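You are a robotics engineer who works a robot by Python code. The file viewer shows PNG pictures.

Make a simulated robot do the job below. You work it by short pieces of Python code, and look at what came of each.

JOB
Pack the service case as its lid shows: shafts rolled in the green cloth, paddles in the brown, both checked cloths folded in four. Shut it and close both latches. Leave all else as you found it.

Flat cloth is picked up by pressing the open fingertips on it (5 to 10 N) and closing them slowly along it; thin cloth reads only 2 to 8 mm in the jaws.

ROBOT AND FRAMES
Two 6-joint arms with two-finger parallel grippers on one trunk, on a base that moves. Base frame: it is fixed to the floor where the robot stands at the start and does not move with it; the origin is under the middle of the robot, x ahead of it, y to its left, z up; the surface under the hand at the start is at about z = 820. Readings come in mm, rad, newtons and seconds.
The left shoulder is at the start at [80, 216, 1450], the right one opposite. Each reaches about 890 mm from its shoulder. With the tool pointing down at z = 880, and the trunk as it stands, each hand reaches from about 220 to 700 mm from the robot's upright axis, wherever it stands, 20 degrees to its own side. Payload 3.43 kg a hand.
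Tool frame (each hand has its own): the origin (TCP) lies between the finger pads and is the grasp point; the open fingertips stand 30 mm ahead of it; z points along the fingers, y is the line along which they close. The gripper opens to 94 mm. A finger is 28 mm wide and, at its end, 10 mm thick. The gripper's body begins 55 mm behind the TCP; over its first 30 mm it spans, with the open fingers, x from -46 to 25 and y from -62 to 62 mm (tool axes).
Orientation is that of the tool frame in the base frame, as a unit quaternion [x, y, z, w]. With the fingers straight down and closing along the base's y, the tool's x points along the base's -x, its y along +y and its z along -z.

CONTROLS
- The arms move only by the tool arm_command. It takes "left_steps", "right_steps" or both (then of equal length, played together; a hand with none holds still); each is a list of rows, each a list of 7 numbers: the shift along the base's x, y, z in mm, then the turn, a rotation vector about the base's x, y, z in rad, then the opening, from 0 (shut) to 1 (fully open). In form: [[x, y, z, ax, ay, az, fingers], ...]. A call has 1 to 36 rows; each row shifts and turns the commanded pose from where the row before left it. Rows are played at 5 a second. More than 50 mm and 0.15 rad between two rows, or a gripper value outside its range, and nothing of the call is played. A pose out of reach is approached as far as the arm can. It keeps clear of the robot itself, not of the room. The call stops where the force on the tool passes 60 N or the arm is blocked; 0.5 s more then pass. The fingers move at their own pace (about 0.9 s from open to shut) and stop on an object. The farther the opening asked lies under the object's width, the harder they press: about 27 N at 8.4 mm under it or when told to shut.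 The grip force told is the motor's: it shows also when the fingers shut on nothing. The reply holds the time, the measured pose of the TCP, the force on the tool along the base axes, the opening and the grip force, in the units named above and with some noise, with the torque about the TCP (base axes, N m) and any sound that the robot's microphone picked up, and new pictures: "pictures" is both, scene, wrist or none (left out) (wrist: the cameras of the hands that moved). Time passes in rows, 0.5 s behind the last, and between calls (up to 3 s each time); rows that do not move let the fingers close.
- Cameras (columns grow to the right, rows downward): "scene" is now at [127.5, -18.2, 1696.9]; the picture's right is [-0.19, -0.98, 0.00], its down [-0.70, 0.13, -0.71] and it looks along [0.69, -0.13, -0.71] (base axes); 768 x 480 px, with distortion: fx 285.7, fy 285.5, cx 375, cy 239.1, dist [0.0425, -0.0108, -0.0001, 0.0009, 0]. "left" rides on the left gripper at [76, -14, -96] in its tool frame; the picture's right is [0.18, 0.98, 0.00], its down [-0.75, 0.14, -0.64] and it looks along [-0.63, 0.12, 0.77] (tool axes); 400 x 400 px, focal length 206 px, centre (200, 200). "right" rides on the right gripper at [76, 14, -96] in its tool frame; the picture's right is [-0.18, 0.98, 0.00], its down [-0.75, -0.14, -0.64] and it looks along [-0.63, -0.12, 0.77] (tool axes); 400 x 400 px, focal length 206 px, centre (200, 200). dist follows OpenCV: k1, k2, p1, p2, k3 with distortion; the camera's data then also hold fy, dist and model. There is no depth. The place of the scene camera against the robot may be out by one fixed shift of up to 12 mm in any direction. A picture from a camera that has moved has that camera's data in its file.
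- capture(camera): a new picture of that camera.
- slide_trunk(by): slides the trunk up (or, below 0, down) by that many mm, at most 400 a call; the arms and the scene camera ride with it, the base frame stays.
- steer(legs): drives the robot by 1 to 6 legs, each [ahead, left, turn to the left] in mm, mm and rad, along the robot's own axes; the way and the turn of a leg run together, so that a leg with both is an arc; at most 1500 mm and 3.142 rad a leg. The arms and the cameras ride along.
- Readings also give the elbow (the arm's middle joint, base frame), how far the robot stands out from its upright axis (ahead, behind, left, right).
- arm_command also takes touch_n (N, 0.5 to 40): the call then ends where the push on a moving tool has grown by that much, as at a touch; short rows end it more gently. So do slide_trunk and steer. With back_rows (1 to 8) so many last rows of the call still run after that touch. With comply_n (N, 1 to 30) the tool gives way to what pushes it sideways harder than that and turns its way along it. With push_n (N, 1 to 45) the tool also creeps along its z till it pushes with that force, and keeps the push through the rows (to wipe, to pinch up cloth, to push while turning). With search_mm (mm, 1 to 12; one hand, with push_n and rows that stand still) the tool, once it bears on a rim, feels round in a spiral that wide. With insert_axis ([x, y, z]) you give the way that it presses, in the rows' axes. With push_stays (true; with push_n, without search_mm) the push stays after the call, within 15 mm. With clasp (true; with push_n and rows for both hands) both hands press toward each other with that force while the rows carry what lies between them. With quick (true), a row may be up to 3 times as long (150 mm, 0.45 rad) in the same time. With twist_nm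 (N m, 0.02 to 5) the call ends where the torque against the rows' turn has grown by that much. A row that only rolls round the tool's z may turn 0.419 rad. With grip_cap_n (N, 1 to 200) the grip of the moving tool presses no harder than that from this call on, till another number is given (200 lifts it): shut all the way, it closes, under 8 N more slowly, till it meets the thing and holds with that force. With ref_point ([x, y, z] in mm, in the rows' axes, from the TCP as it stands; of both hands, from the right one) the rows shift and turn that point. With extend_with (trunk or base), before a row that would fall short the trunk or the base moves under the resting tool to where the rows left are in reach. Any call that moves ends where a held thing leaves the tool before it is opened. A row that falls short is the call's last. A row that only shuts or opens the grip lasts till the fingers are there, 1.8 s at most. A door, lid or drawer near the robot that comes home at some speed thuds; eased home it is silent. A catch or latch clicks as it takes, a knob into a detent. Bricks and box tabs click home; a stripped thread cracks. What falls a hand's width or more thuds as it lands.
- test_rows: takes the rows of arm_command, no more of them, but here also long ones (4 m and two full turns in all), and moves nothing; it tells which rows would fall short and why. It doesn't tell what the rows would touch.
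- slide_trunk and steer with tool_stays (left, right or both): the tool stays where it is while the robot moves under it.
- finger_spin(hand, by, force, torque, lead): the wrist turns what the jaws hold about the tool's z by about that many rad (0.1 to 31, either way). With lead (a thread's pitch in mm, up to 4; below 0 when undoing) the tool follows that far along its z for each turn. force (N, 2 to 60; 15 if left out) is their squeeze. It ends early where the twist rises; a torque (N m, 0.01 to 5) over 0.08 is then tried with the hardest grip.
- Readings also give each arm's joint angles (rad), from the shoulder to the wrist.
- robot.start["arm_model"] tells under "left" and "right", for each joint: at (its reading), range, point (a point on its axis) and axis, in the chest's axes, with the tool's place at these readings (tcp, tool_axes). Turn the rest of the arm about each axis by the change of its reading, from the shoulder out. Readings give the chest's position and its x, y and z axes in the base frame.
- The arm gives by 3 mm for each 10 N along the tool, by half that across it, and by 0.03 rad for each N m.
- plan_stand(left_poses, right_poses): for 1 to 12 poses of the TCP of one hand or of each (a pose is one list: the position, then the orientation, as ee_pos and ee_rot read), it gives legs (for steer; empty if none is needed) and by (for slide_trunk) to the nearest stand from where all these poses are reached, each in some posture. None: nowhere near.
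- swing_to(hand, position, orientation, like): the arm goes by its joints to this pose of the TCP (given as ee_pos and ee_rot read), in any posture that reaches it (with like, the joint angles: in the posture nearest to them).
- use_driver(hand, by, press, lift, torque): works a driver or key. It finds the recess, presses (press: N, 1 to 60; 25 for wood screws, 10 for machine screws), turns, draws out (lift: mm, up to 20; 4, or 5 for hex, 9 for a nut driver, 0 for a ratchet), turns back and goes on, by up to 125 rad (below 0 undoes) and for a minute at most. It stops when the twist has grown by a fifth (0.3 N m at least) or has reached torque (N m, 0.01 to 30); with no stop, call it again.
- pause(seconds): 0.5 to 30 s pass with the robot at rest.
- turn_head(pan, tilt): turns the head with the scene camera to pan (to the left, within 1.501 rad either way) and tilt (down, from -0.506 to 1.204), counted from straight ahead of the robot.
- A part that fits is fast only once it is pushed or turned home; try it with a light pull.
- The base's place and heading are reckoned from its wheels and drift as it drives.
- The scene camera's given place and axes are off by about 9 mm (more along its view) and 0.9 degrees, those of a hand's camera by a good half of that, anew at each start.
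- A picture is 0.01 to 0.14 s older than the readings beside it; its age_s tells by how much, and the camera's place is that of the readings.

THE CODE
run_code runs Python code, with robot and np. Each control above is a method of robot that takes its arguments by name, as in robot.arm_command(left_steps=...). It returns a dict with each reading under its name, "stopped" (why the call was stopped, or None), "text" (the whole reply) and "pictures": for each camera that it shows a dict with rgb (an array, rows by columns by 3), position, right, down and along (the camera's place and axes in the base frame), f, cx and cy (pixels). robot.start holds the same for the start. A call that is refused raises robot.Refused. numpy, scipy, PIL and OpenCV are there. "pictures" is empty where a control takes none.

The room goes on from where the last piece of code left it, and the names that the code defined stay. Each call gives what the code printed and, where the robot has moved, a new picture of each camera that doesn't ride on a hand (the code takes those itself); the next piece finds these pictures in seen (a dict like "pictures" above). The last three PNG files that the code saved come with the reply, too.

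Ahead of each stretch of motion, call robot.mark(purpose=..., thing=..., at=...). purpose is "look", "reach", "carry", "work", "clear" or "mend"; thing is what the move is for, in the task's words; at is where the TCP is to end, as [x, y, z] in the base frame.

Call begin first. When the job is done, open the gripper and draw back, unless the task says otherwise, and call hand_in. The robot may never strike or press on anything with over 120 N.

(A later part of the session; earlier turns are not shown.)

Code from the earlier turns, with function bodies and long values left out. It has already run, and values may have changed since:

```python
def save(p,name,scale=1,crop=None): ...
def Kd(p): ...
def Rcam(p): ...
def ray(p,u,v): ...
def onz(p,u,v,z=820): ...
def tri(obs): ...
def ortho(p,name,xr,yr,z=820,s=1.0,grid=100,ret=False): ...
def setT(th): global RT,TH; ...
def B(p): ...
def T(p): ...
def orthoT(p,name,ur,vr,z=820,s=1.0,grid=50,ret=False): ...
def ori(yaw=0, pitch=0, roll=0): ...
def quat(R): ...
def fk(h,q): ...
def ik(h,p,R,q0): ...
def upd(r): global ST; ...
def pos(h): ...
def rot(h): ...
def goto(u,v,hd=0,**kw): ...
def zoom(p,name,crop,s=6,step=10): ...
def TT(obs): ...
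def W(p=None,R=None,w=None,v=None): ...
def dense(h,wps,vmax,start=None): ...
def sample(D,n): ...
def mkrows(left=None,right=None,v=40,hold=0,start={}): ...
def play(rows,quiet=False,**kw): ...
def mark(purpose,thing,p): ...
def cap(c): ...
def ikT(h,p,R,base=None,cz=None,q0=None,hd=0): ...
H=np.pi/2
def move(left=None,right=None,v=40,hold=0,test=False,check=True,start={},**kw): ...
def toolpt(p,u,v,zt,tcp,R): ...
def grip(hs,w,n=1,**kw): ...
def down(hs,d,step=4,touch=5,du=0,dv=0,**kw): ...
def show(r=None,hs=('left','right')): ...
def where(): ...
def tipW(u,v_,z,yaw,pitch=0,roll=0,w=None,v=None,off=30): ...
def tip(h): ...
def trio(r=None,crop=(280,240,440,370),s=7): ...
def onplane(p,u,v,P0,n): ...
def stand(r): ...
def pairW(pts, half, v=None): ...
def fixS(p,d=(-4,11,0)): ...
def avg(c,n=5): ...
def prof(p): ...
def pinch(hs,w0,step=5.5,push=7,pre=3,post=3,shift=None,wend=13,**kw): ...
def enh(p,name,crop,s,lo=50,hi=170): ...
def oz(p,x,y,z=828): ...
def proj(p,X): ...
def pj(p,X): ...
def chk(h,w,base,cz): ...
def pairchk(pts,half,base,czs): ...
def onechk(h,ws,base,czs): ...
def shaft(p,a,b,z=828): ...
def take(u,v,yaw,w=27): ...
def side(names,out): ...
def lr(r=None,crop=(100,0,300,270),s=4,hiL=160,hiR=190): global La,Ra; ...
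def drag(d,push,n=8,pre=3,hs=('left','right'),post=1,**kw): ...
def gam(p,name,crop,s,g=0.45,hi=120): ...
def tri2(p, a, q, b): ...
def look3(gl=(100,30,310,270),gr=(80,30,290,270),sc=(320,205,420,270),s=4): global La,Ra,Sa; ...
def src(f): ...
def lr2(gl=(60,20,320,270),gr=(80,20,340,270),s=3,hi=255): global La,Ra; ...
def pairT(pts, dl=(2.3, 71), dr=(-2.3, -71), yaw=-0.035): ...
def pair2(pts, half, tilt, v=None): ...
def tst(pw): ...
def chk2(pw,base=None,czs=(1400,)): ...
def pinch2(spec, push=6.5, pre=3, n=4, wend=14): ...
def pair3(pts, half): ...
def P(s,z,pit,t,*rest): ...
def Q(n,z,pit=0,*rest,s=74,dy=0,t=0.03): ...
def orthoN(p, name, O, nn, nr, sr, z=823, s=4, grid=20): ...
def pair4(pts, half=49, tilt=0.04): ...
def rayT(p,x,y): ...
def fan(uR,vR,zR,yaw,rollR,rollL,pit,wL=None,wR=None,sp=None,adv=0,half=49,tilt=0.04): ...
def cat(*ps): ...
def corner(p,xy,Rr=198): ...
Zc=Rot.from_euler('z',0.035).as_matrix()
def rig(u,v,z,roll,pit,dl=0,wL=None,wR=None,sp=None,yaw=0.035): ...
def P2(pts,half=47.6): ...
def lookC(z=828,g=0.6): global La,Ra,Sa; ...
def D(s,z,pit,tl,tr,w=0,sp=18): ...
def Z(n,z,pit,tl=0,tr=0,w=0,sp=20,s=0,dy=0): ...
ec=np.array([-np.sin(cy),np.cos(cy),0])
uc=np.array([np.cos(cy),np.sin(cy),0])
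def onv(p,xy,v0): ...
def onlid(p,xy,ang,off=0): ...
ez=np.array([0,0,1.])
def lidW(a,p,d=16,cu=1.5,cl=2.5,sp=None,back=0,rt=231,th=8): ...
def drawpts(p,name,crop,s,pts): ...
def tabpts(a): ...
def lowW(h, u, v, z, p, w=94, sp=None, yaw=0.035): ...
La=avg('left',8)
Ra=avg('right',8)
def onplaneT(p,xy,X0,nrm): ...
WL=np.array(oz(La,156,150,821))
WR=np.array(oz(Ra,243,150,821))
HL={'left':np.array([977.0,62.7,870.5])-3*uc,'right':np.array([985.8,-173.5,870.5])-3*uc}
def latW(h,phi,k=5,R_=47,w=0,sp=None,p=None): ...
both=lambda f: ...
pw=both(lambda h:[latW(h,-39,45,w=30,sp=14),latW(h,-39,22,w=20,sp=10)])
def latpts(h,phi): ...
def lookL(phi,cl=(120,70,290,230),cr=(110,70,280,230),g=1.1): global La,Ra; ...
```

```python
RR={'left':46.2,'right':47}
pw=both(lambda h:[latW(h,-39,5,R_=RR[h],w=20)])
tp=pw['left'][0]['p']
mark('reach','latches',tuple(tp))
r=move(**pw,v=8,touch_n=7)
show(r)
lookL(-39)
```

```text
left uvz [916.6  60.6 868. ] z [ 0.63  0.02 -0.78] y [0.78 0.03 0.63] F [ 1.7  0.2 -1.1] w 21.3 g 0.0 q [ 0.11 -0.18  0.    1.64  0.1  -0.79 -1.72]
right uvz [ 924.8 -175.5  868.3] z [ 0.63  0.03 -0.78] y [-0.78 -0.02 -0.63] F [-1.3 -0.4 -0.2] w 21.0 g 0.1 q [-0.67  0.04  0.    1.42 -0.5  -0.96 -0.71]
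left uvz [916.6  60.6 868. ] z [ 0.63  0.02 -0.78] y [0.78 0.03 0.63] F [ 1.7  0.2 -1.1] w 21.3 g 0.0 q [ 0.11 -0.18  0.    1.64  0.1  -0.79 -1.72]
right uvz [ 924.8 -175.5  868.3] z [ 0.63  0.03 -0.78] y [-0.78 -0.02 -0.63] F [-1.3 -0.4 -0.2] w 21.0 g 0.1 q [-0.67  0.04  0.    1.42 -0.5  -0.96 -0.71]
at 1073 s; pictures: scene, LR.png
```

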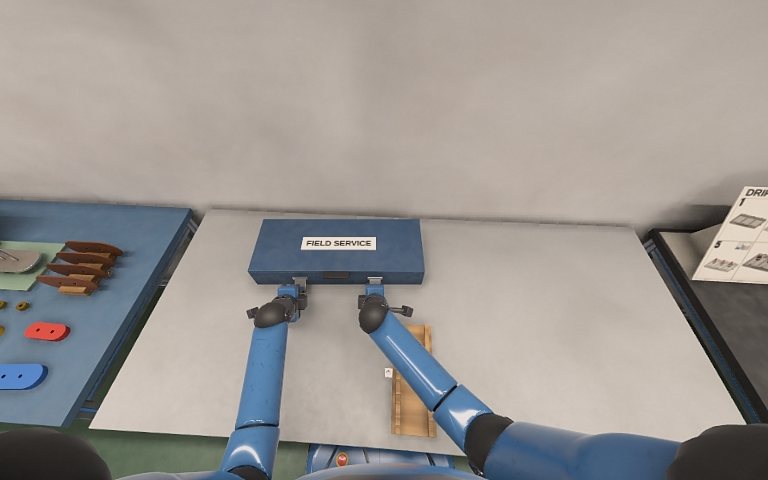

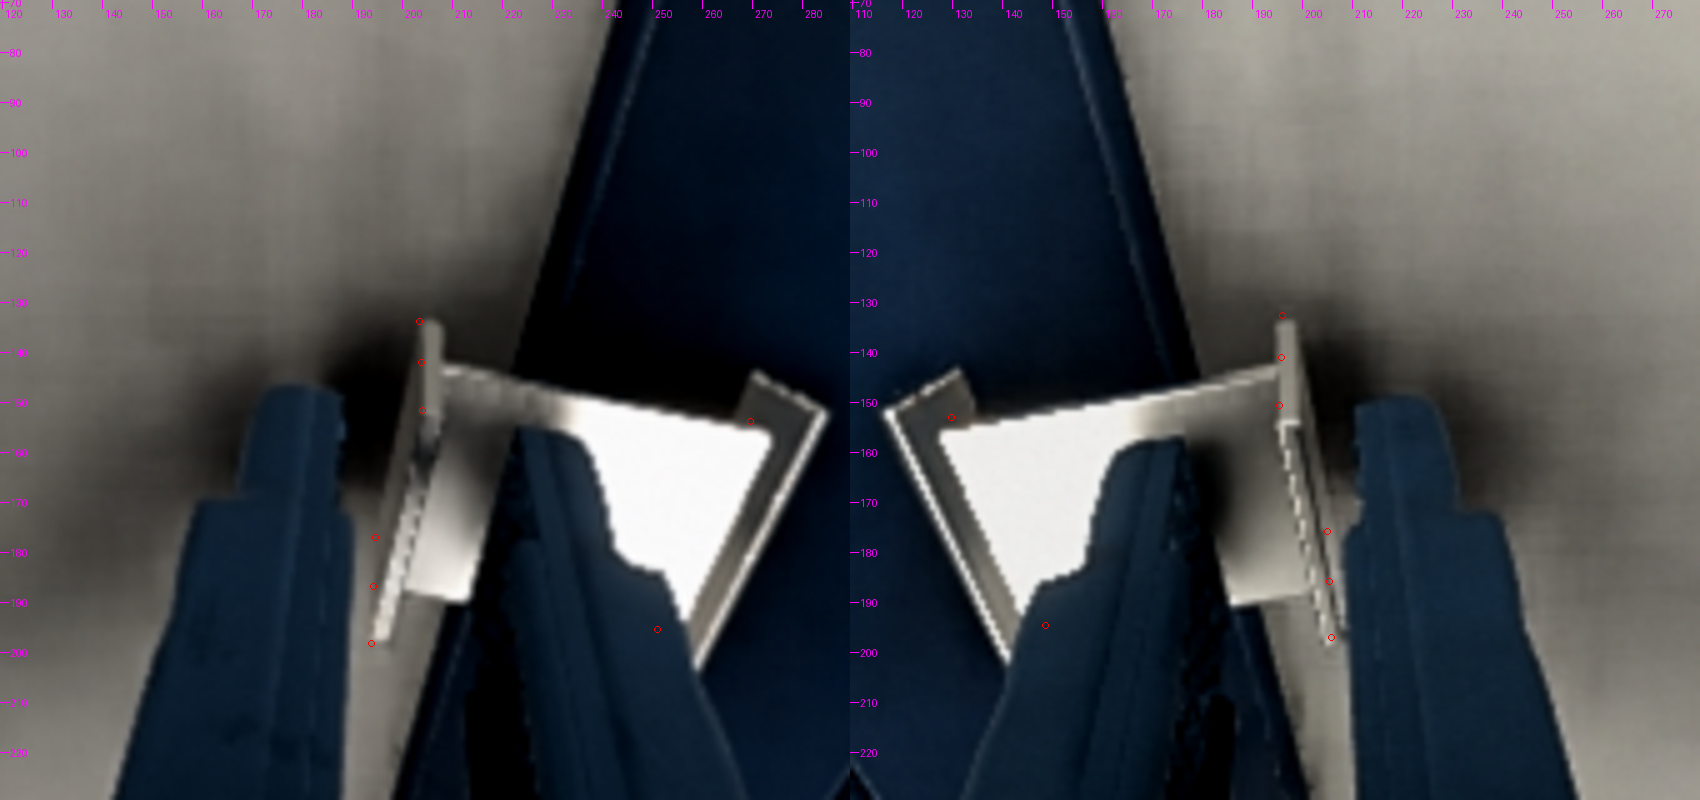

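```python
r=grip(['left','right'],0,1,grip_cap_n=12)
show(r)
lookL(-39)
pw=both(lambda h:[latW(h,p,5,R_=RR[h]) for p in range(-33,21,6)])
print(tst(pw))
```

```text
left uvz [915.4  60.8 868.6] z [ 0.63  0.02 -0.78] y [0.78 0.02 0.63] F [ 0.1  0.1 -0.4] w 2.8 g 11.2 q [ 0.11 -0.18  0.    1.65  0.1  -0.79 -1.73]
right uvz [ 922.1 -175.6  867.2] z [ 0.62  0.03 -0.78] y [-0.78 -0.02 -0.62] F [-6.3  2.  -0.7] w 2.8 g 11.2 q [-0.67  0.04  0.    1.42 -0.49 -0.96 -0.71]
left uvz [915.4  60.8 868.6] z [ 0.63  0.02 -0.78] y [0.78 0.02 0.63] F [ 0.1  0.1 -0.4] w 2.8 g 11.2 q [ 0.11 -0.18  0.    1.65  0.1  -0.79 -1.73]
right uvz [ 922.1 -175.6  867.2] z [ 0.62  0.03 -0.78] y [-0.78 -0.02 -0.62] F [-6.3  2.  -0.7] w 2.8 g 11.2 q [-0.67  0.04  0.    1.42 -0.49 -0.96 -0.71]
every row is in reach
at 1075 s; pictures: scene, LR.png
```

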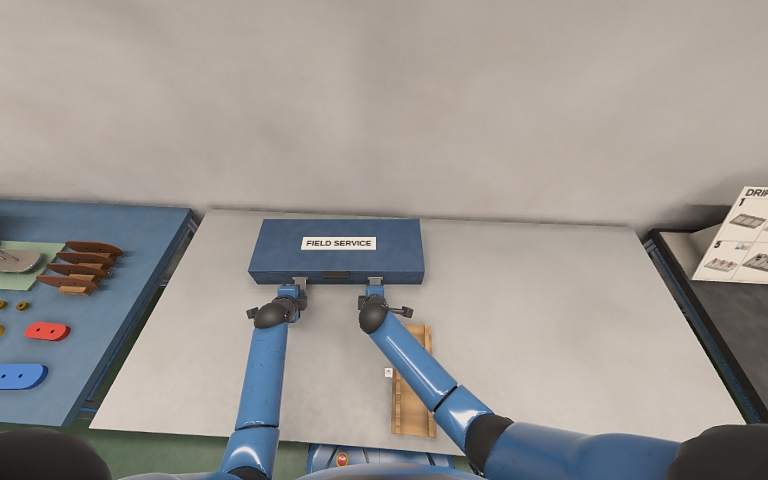

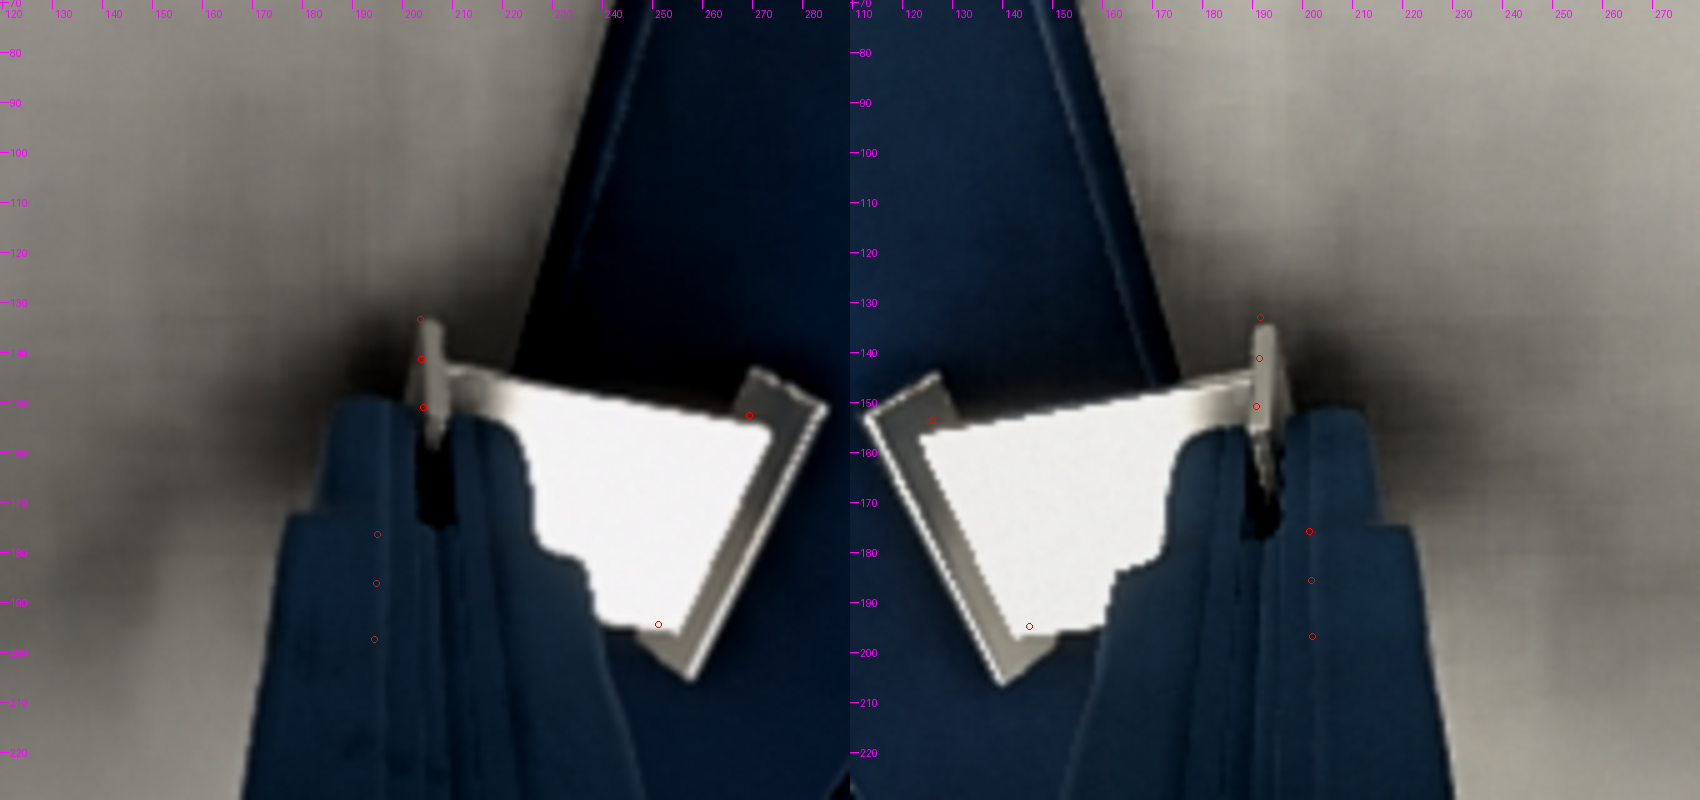

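```python
src(mkrows); src(play); src(pos); src(W)
for h in('left','right'):
    w=latW(h,-39,5,R_=RR[h]); ph=np.radians(-39); d=-uc*np.cos(ph)+ez*np.sin(ph); kk=uc*np.sin(ph)+ez*np.cos(ph)
    e=pos(h)-np.array(w['p']); print(h,np.round(w['p'],1),'off radial',round(e@d,1),'tang',round(e@kk,1),'side',round(e@ec,1), HL[h])
```

```text
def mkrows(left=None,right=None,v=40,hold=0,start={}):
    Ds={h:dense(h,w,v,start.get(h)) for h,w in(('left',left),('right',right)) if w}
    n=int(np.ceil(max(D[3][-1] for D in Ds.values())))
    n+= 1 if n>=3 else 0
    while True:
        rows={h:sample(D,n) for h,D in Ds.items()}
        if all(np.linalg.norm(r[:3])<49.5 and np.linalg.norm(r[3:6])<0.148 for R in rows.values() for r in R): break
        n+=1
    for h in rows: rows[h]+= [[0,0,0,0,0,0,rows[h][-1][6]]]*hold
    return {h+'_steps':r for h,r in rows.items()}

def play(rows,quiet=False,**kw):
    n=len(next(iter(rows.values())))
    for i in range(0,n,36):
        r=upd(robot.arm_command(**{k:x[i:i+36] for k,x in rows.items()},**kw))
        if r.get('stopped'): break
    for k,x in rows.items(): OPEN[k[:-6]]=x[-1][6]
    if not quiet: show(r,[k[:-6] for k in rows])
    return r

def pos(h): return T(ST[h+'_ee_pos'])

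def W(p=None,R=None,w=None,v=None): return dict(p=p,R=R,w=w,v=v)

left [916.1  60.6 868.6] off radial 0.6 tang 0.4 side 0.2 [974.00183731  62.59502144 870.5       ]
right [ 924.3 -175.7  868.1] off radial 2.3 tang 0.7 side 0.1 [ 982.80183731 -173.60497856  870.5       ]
at 1075 s; pictures: none, as the robot has not moved
```

```python
HL0={h:HL[h].copy() for h in HL}
ph=np.radians(-39); d39=-uc*np.cos(ph)+ez*np.sin(ph); k39=uc*np.sin(ph)+ez*np.cos(ph)
HL['right']=HL0['right']+2.8*d39
RR={'left':46.8,'right':46.8}
pw=both(lambda h:[latW(h,p,5.3,R_=RR[h]) for p in (-35,-30,-25,-20,-15,-10)])
mark('work','latches',tuple(latW('left',20,5.3,R_=46.8)['p']))
r=move(**pw,v=10,touch_n=12,hold=2)
lookL(-10)
```

```text
left uvz [921.6  60.8 896.5] z [ 0.17  0.01 -0.98] y [0.98 0.04 0.17] F [ 0.8  4.7 -4.2] w 3.1 g 11.4 q [ 0.08  0.08  0.    1.6   0.01 -1.5  -1.65]
right uvz [ 927.5 -175.2  894.8] z [ 0.17  0.01 -0.99] y [-0.98 -0.04 -0.17] F [-8.4 -0.6 -2.8] w 3.1 g 11.9 q [-0.54  0.24  0.    1.38 -0.09 -1.47 -1.03]
at 1077 s; pictures: scene, LR.png
```

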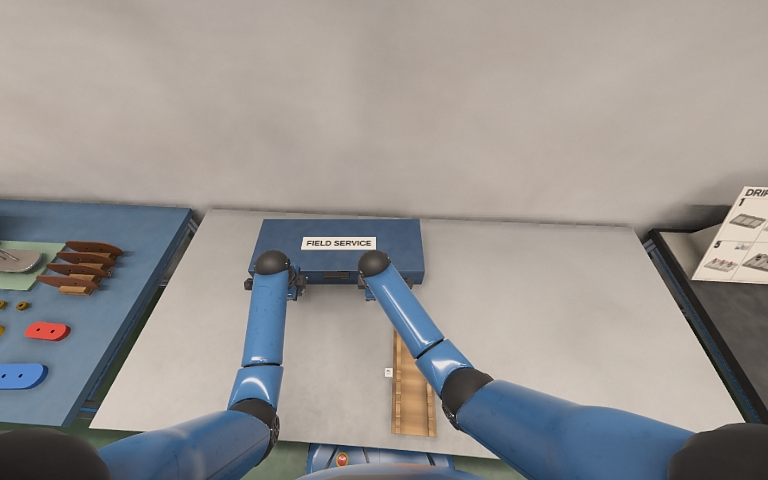

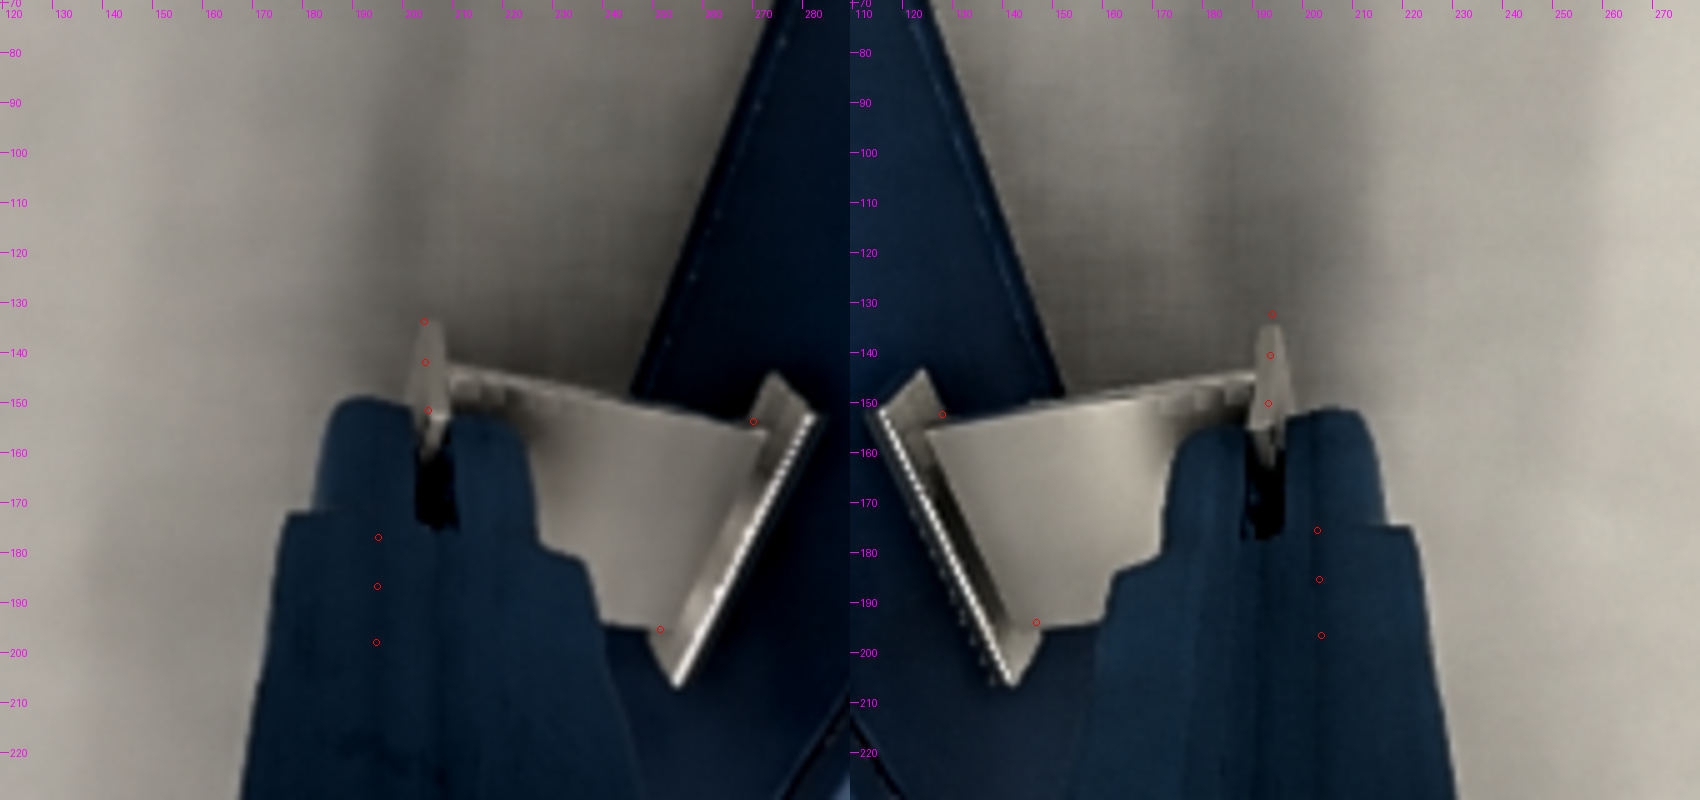

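```python
HL['right']=HL['right']-1.0*uc
pw={'left':[latW('left',p,5.3,R_=46.8) for p in (-5,0,5,10,15,20)],
    'right':[latW('right',p,5.3,R_=48.0) for p in (-5,0,5,10,15,20)]}
r=move(**pw,v=10,touch_n=12)
if not r.get('stopped'):
    r=grip(['left','right'],15,1)
lookL(20)
```

```text
left uvz [942.2  61.5 918.9] z [-0.35 -0.01 -0.94] y [ 0.94  0.03 -0.35] F [ 0.7  5.2 -3.5] w 3.1 g 11.6 q [ 0.06  0.46  0.    1.1  -0.02 -1.92 -1.64]
right uvz [ 947.8 -174.6  919.1] z [-0.34 -0.01 -0.94] y [-0.94 -0.03  0.34] F [-4.8  2.  -2.7] w 3.8 g 12.8 q [-0.42  0.62  0.    0.82  0.14 -1.76 -1.14]
left uvz [943.2  60.7 920.2] z [-0.34 -0.01 -0.94] y [ 0.94  0.04 -0.34] F [ 2.9  2.2 -0.3] w 15.0 g 0.1 q [ 0.06  0.46  0.    1.11 -0.02 -1.92 -1.63]
right uvz [ 946.7 -174.6  918.9] z [-0.33 -0.02 -0.95] y [-0.94 -0.04  0.33] F [ 0.5  1.2 -0.7] w 15.0 g 0.1 q [-0.43  0.61  0.    0.84  0.13 -1.76 -1.14]
at 1081 s; pictures: scene, LR.png
```

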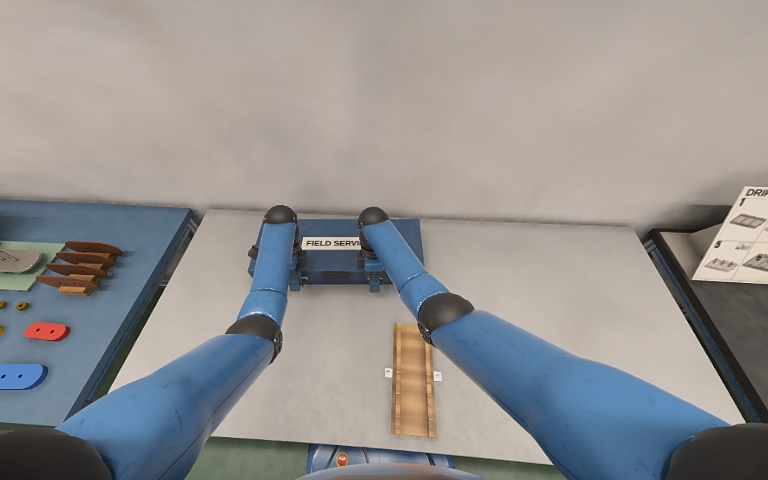

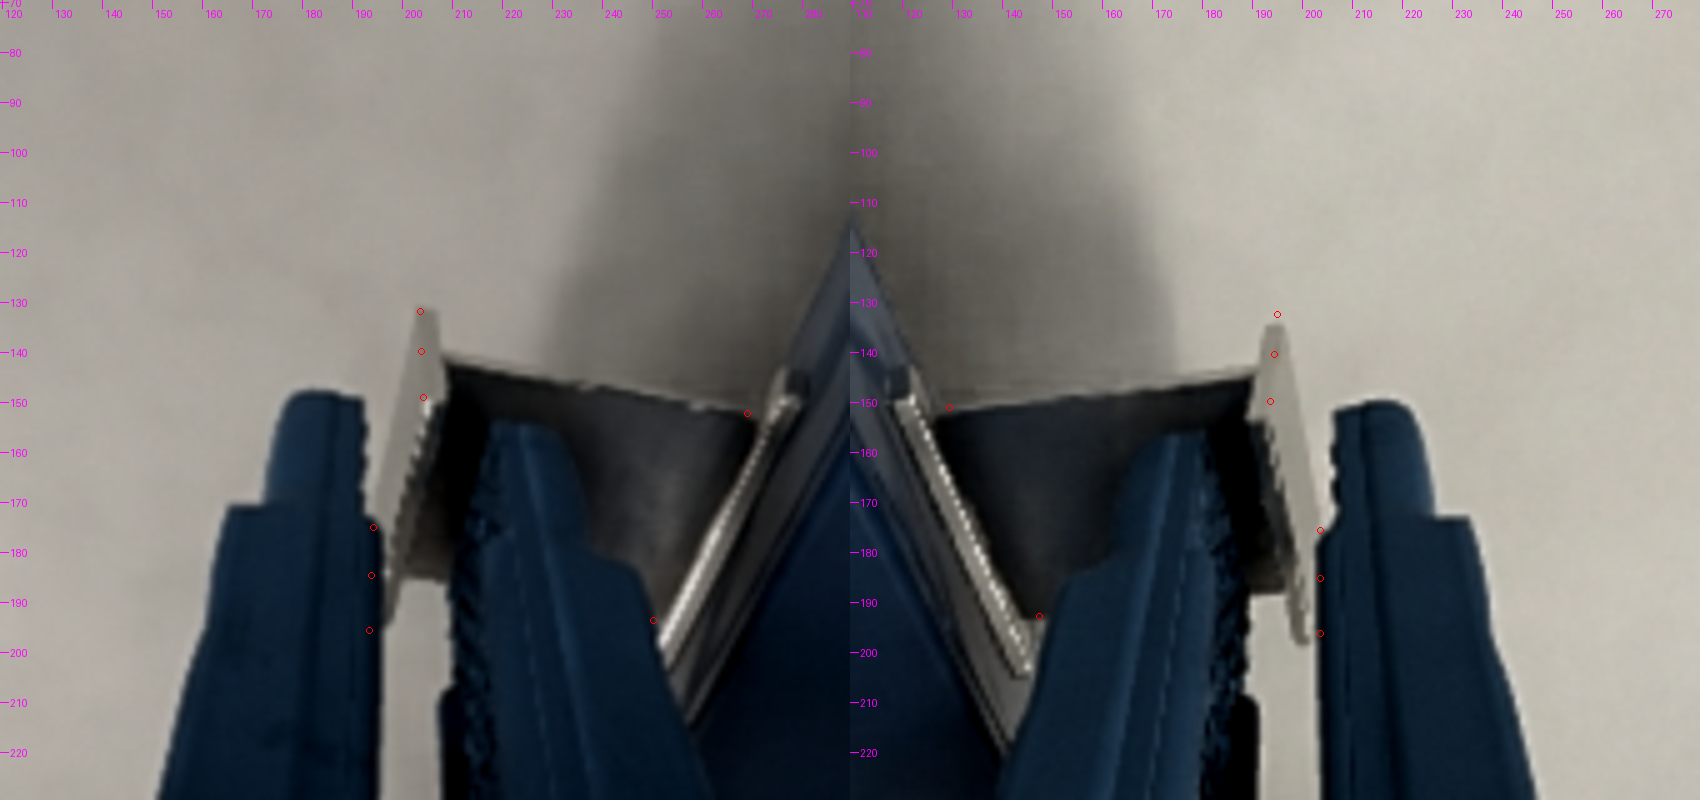

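```python
from PIL import Image,ImageDraw
HL['right']=HL['right']+1.2*(-uc*np.cos(.35)+ez*np.sin(.35))
print(HL)
def relW(h,x,z,p,w=0,sp=None):
    c=HL[h]+x*uc+z*ez
    R=RT@Zc@(RT.T@ori(-H if h=='left' else H,p))
    return W(c-30*(RT.T@R)[:,2],R,w,sp)
def pushxz(phi,p=0.7,over=12,gap=0):
    ph=np.radians(phi); d=np.array([-np.cos(ph),np.sin(ph)]); k=np.array([np.sin(ph),np.cos(ph)])
    n=np.array([np.cos(p),np.sin(p)]); f=np.array([np.sin(p),-np.cos(p)])
    cs=[a*d-14*k for a in(45.3,48.3)]; c=min(cs,key=lambda q:q@n)
    return c+over*f-(11+gap)*n
path=[(-42.2,21,-.35,15),(-37.5,35,-.33,15),(-42,43,-.2,10),(-58,42,0.02,2),(-71,26,.3,0),(-70,2,.58,0),(*pushxz(20,.7,12,6),.7,0)]
push=[(*pushxz(p),.7,0) for p in(20,30,40,50,60,70,80,90)]
S=6; im=Image.new('RGB',(1200,1000),'white'); dr=ImageDraw.Draw(im); P=lambda q:(850+S*q[0],650-S*q[1])
dr.rectangle([P((3,41)),P((60,-49.5))],outline='blue'); dr.line([P((-140,-49.5)),P((60,-49.5))],fill='black')
def lat(phi,col):
    ph=np.radians(phi); d=np.array([-np.cos(ph),np.sin(ph)]); k=np.array([np.sin(ph),np.cos(ph)])
    dr.line([P((0,0)),P(46.8*d)],fill=col,width=12); dr.line([P(46.8*d-14*k),P(46.8*d+14*k)],fill=col,width=16)
def fing(x,z,p,w,col):
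    n=np.array([np.cos(p),np.sin(p)]); f=np.array([np.sin(p),-np.cos(p)]); c=np.array([x,z])
    for s in(1,-1):
        dr.line([P(c+s*(w/2+a)*n-b*f) for a,b in((0,60),(0,0),(11,0),(11,25),(16,25),(16,60))],fill=col)
lat(20,'gray'); lat(90,'pink')
for a,b in zip(path[:-1],path[1:]):
    for t in(0,.5): fing(*(np.array(a)*(1-t)+np.array(b)*t),'green')
fing(*path[-1],'orange'); fing(*push[-1],'red')
im.save('plan.png')
pw=both(lambda h:[relW(h,*q) for q in path[1:]+push]); print(tst(pw)); print(np.round(push,1))
```

```text
{'left': array([974.00183731,  62.59502144, 870.5       ]), 'right': array([ 978.50121684, -173.75556177,  869.14938027])}
every row is in reach
[[-50.9 -12.9   0.7   0. ]
 [-49.5  -4.2   0.7   0. ]
 [-46.7   4.1   0.7   0. ]
 [-40.5   9.4   0.7   0. ]
 [-35.5  16.    0.7   0. ]
 [-29.3  21.5   0.7   0. ]
 [-22.3  25.9   0.7   0. ]
 [-14.7  29.    0.7   0. ]]
at 1081 s; pictures: scene, plan.png
```

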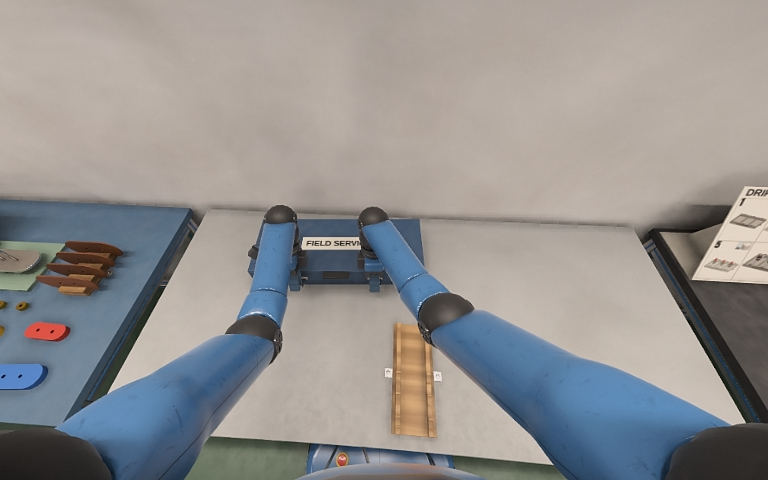

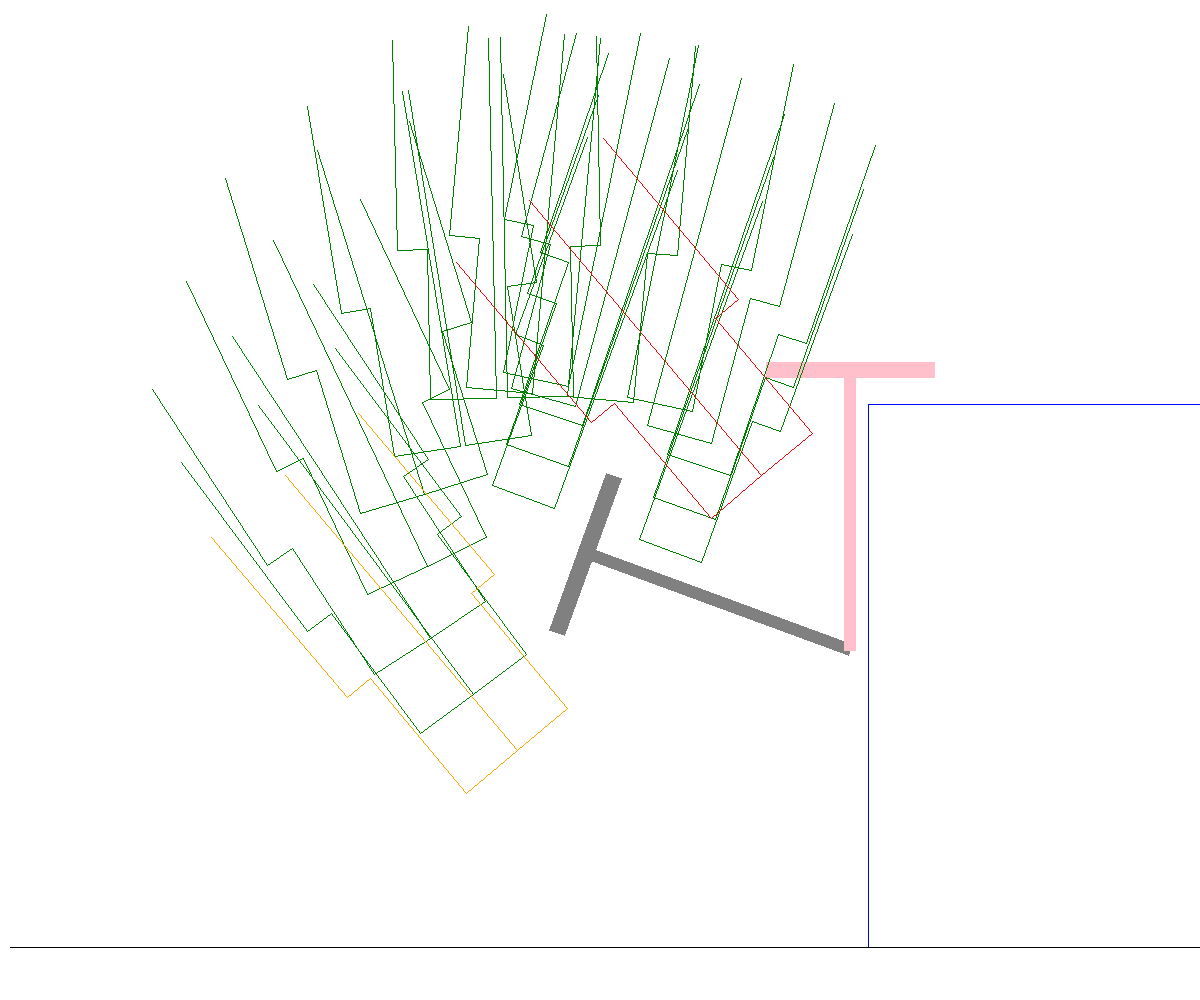

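```python
def pushxz(phi,p=0.7,over=12,gap=0):
    ph=np.radians(phi); d=np.array([-np.cos(ph),np.sin(ph)]); k=np.array([np.sin(ph),np.cos(ph)])
    n=np.array([np.cos(p),np.sin(p)]); f=np.array([np.sin(p),-np.cos(p)])
    c=46.8*d-14*k
    return c+over*f-(11+gap+1.5*abs(d@n))*n
pw=both(lambda h:[relW(h,*q,sp=s) for q,s in zip(path[1:],(10,12,14,16,16,12))])
mark('reach','latches',tuple(pw['left'][-1]['p']))
r=move(**pw,v=14,grip_cap_n=200)
lookL(20,cl=(130,50,300,210),cr=(100,50,270,210))
```

```text
left uvz [898.5  60.8 877.4] z [ 0.64  0.02 -0.77] y [0.77 0.03 0.64] F [ 0.3 -1.6  3.4] w 0.0 g 21.3 q [ 0.13 -0.24  0.    1.72  0.12 -0.8  -1.75]
right uvz [ 906.4 -175.9  876.9] z [ 0.64  0.03 -0.77] y [-0.76 -0.03 -0.64] F [-1.6 -0.1 -0.4] w 0.0 g 21.0 q [-0.71 -0.01  0.    1.5  -0.52 -0.98 -0.68]
at 1084 s; pictures: scene, LR.png
```

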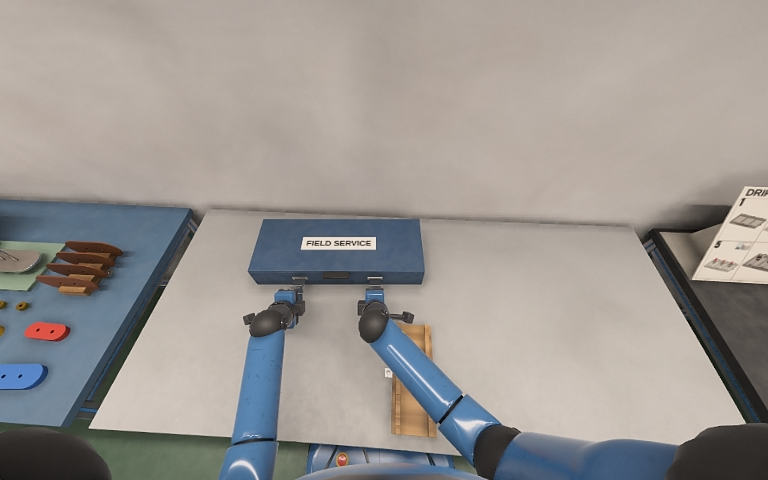

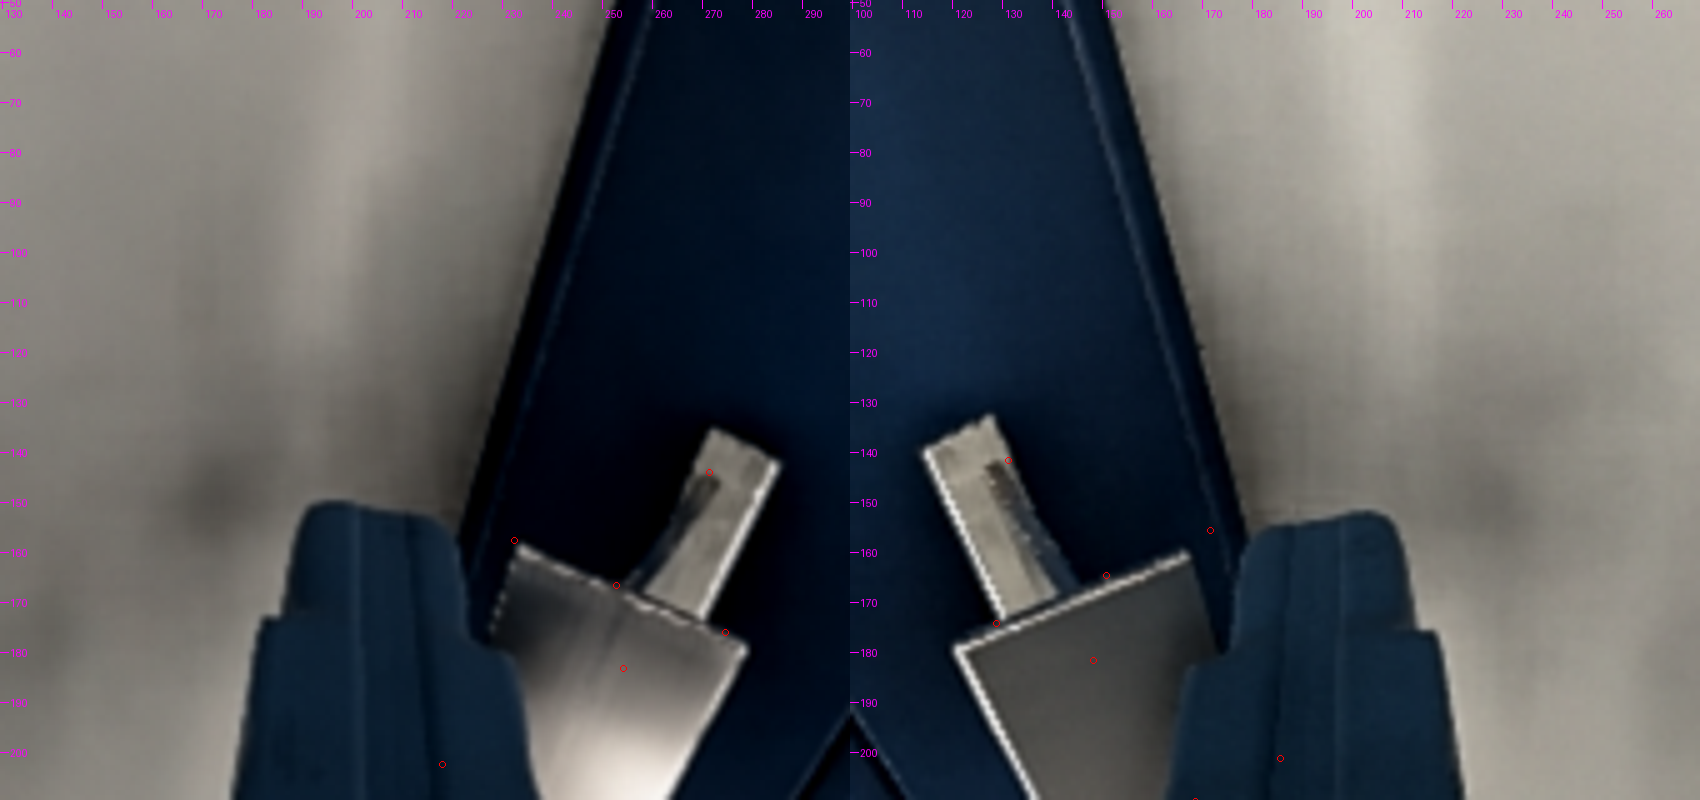

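```python
HL['right'][2]=870.3
pw=both(lambda h:[relW(h,*pushxz(p),.7) for p in(24,30,38,46,54,62)])
mark('work','latches',tuple(relW('left',*pushxz(90),.7)['p']))
r=move(**pw,v=8,touch_n=10,hold=2)
lookL(62,cl=(170,90,330,250),cr=(70,90,230,250))
Sa=avg('scene'); gam(Sa,'S.png',(240,205,435,315),7,1.0,255)
```

```text
left uvz [919.7  60.5 911.7] z [ 0.65  0.02 -0.76] y [0.76 0.02 0.65] F [-2.1 -1.8 -1.9] w 0.0 g 21.5 q [ 0.11 -0.2   0.    1.79  0.09 -0.89 -1.72]
right uvz [ 924.  -176.   911.4] z [ 0.64  0.02 -0.77] y [-0.76 -0.03 -0.64] F [ 0.2  1.3 -0.9] w 0.0 g 20.8 q [-0.68  0.01  0.    1.58 -0.49 -1.07 -0.76]
at 1087 s; pictures: scene, LR.png, S.png
```

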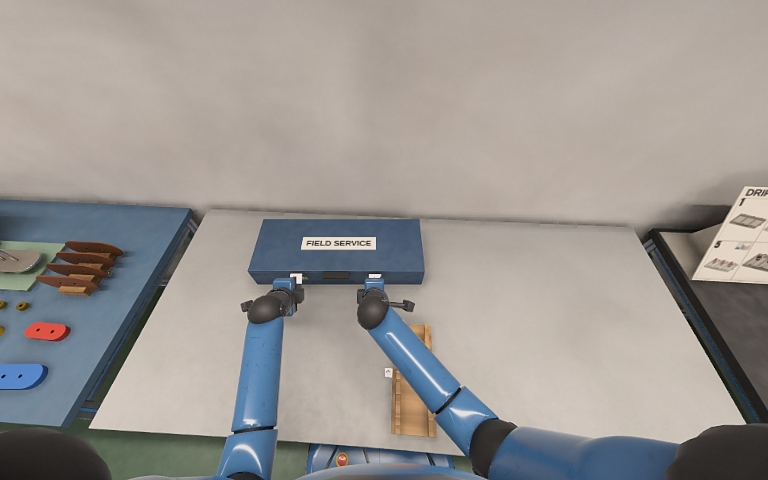

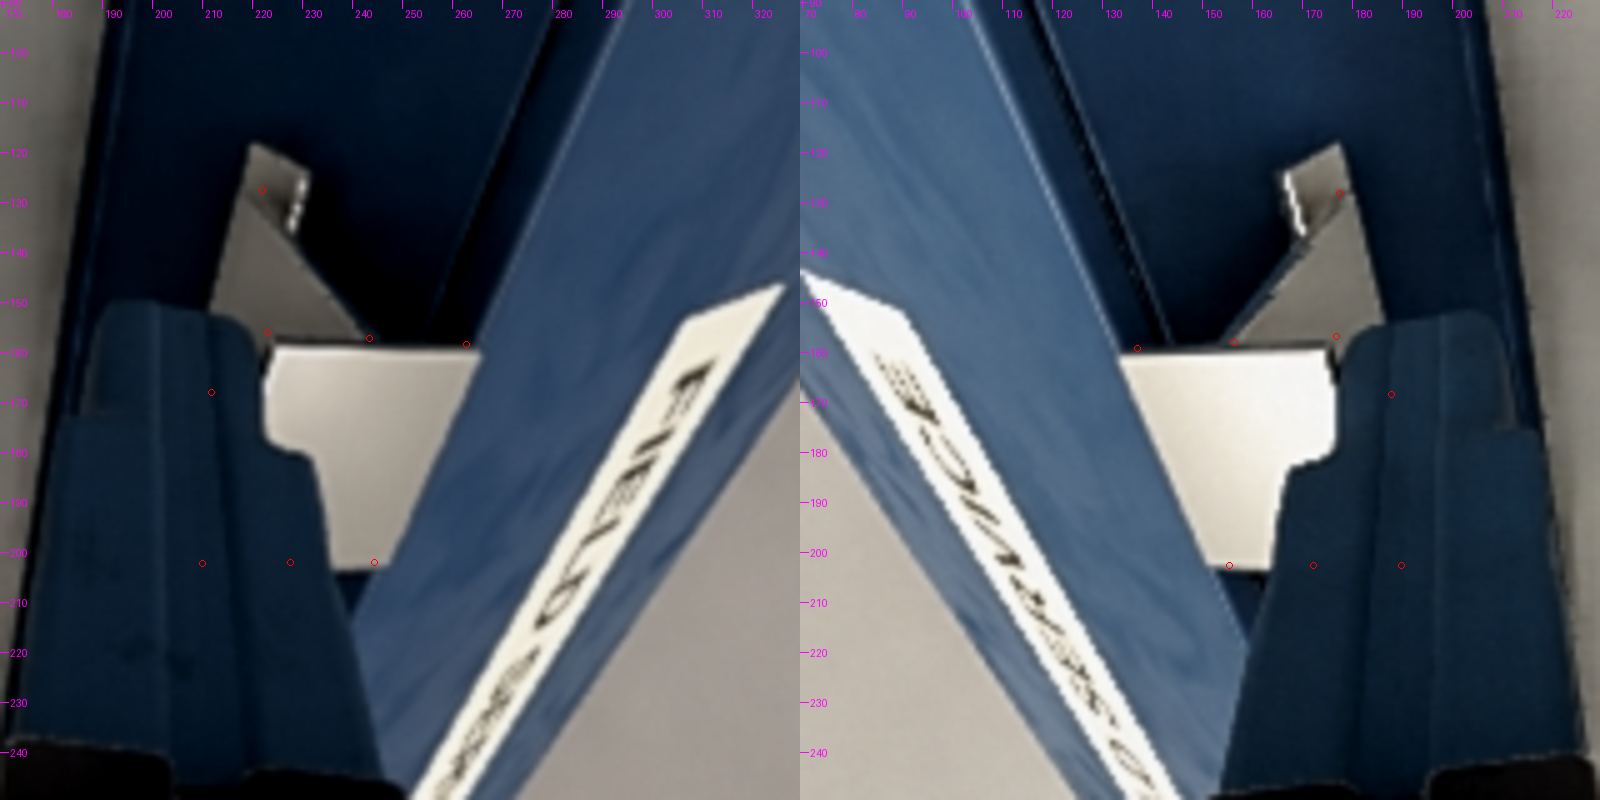

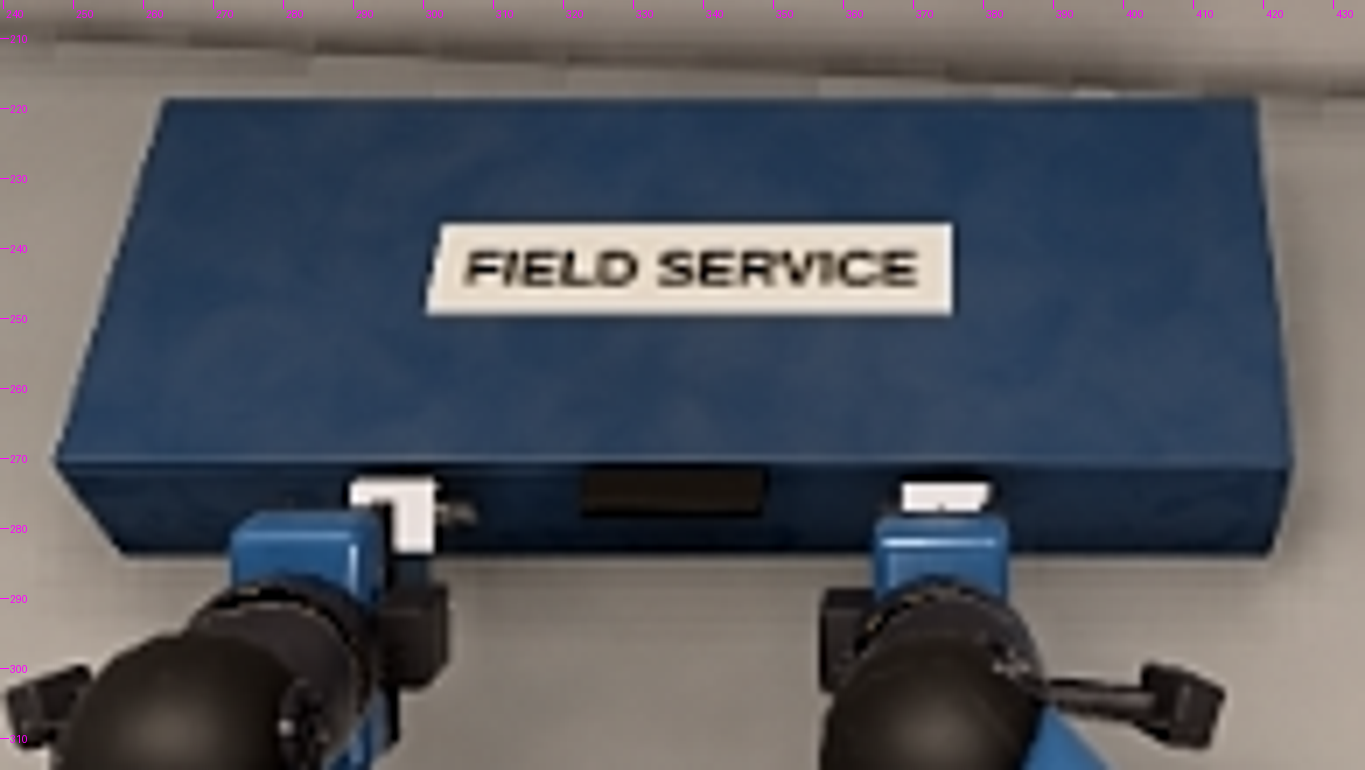

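```python
mark('work','left latch',tuple(relW('left',*pushxz(91),.7)['p']))
r=move(left=[relW('left',*pushxz(p),.7) for p in(68,74,80,86,91)],v=4,touch_n=12,hold=2)
print(r['text'])
lookL(90,cl=(170,90,330,250),cr=(70,90,230,250))
Sa=avg('scene'); gam(Sa,'S.png',(240,205,435,315),7,1.0,255)
```

```text
> heard: click
left uvz [937.6  61.3 922.1] z [ 0.64  0.02 -0.77] y [0.77 0.03 0.64] F [-2.9  0.8  2.4] w 0.0 g 21.2 q [ 0.11 -0.14  0.    1.78  0.09 -0.94 -1.7 ]
t: 1088.9
left_ee_pos: [876.9, 337.4, 922.1]
left_ee_rot: [0.543, 0.767, 0.278, 0.199]
left_force: [-3.0, -0.1, 2.4]
left_mean force: [-2.81, -0.15, 2.25]
left_torque: [-0.19, 0.34, -0.19]
left_width: 0.0
left_gripper_force: 21.2
left_joint angles: [0.106, -0.145, 0.0, 1.775, 0.089, -0.937, -1.702]
left_elbow: [464.0, 158.0, 1097.0]
right_ee_pos: [934.0, 106.9, 911.7]
right_ee_rot: [0.766, -0.543, 0.2, -0.279]
right_force: [0.4, 1.4, -0.2]
right_mean force: [0.47, 1.5, -0.08]
right_torque: [-0.17, 0.09, -0.23]
right_width: 0.0
right_gripper_force: 21.3
right_joint angles: [-0.682, 0.012, 0.0, 1.578, -0.487, -1.068, -0.764]
right_elbow: [642.9, -207.0, 1099.0]
left joints allow a turn about the tool's z of: [1.222, -4.712]
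trunk travel left (down, up): [-792.0, 48.0]
robot x, y, heading: [474.5, -63.7, 0.333]
stands out: [540.0, 370.0, 360.0, 330.0]
chest position: [473.7, -65.8, 1460.7]
chest axes: [[0.9436, 0.331, 0.0006], [-0.331, 0.9436, -0.0001], [-0.0006, -0.0001, 1.0]]
head pan, tilt: [-0.002, 0.948]
heard: click
at 1089 s; pictures: scene, LR.png, S.png
```

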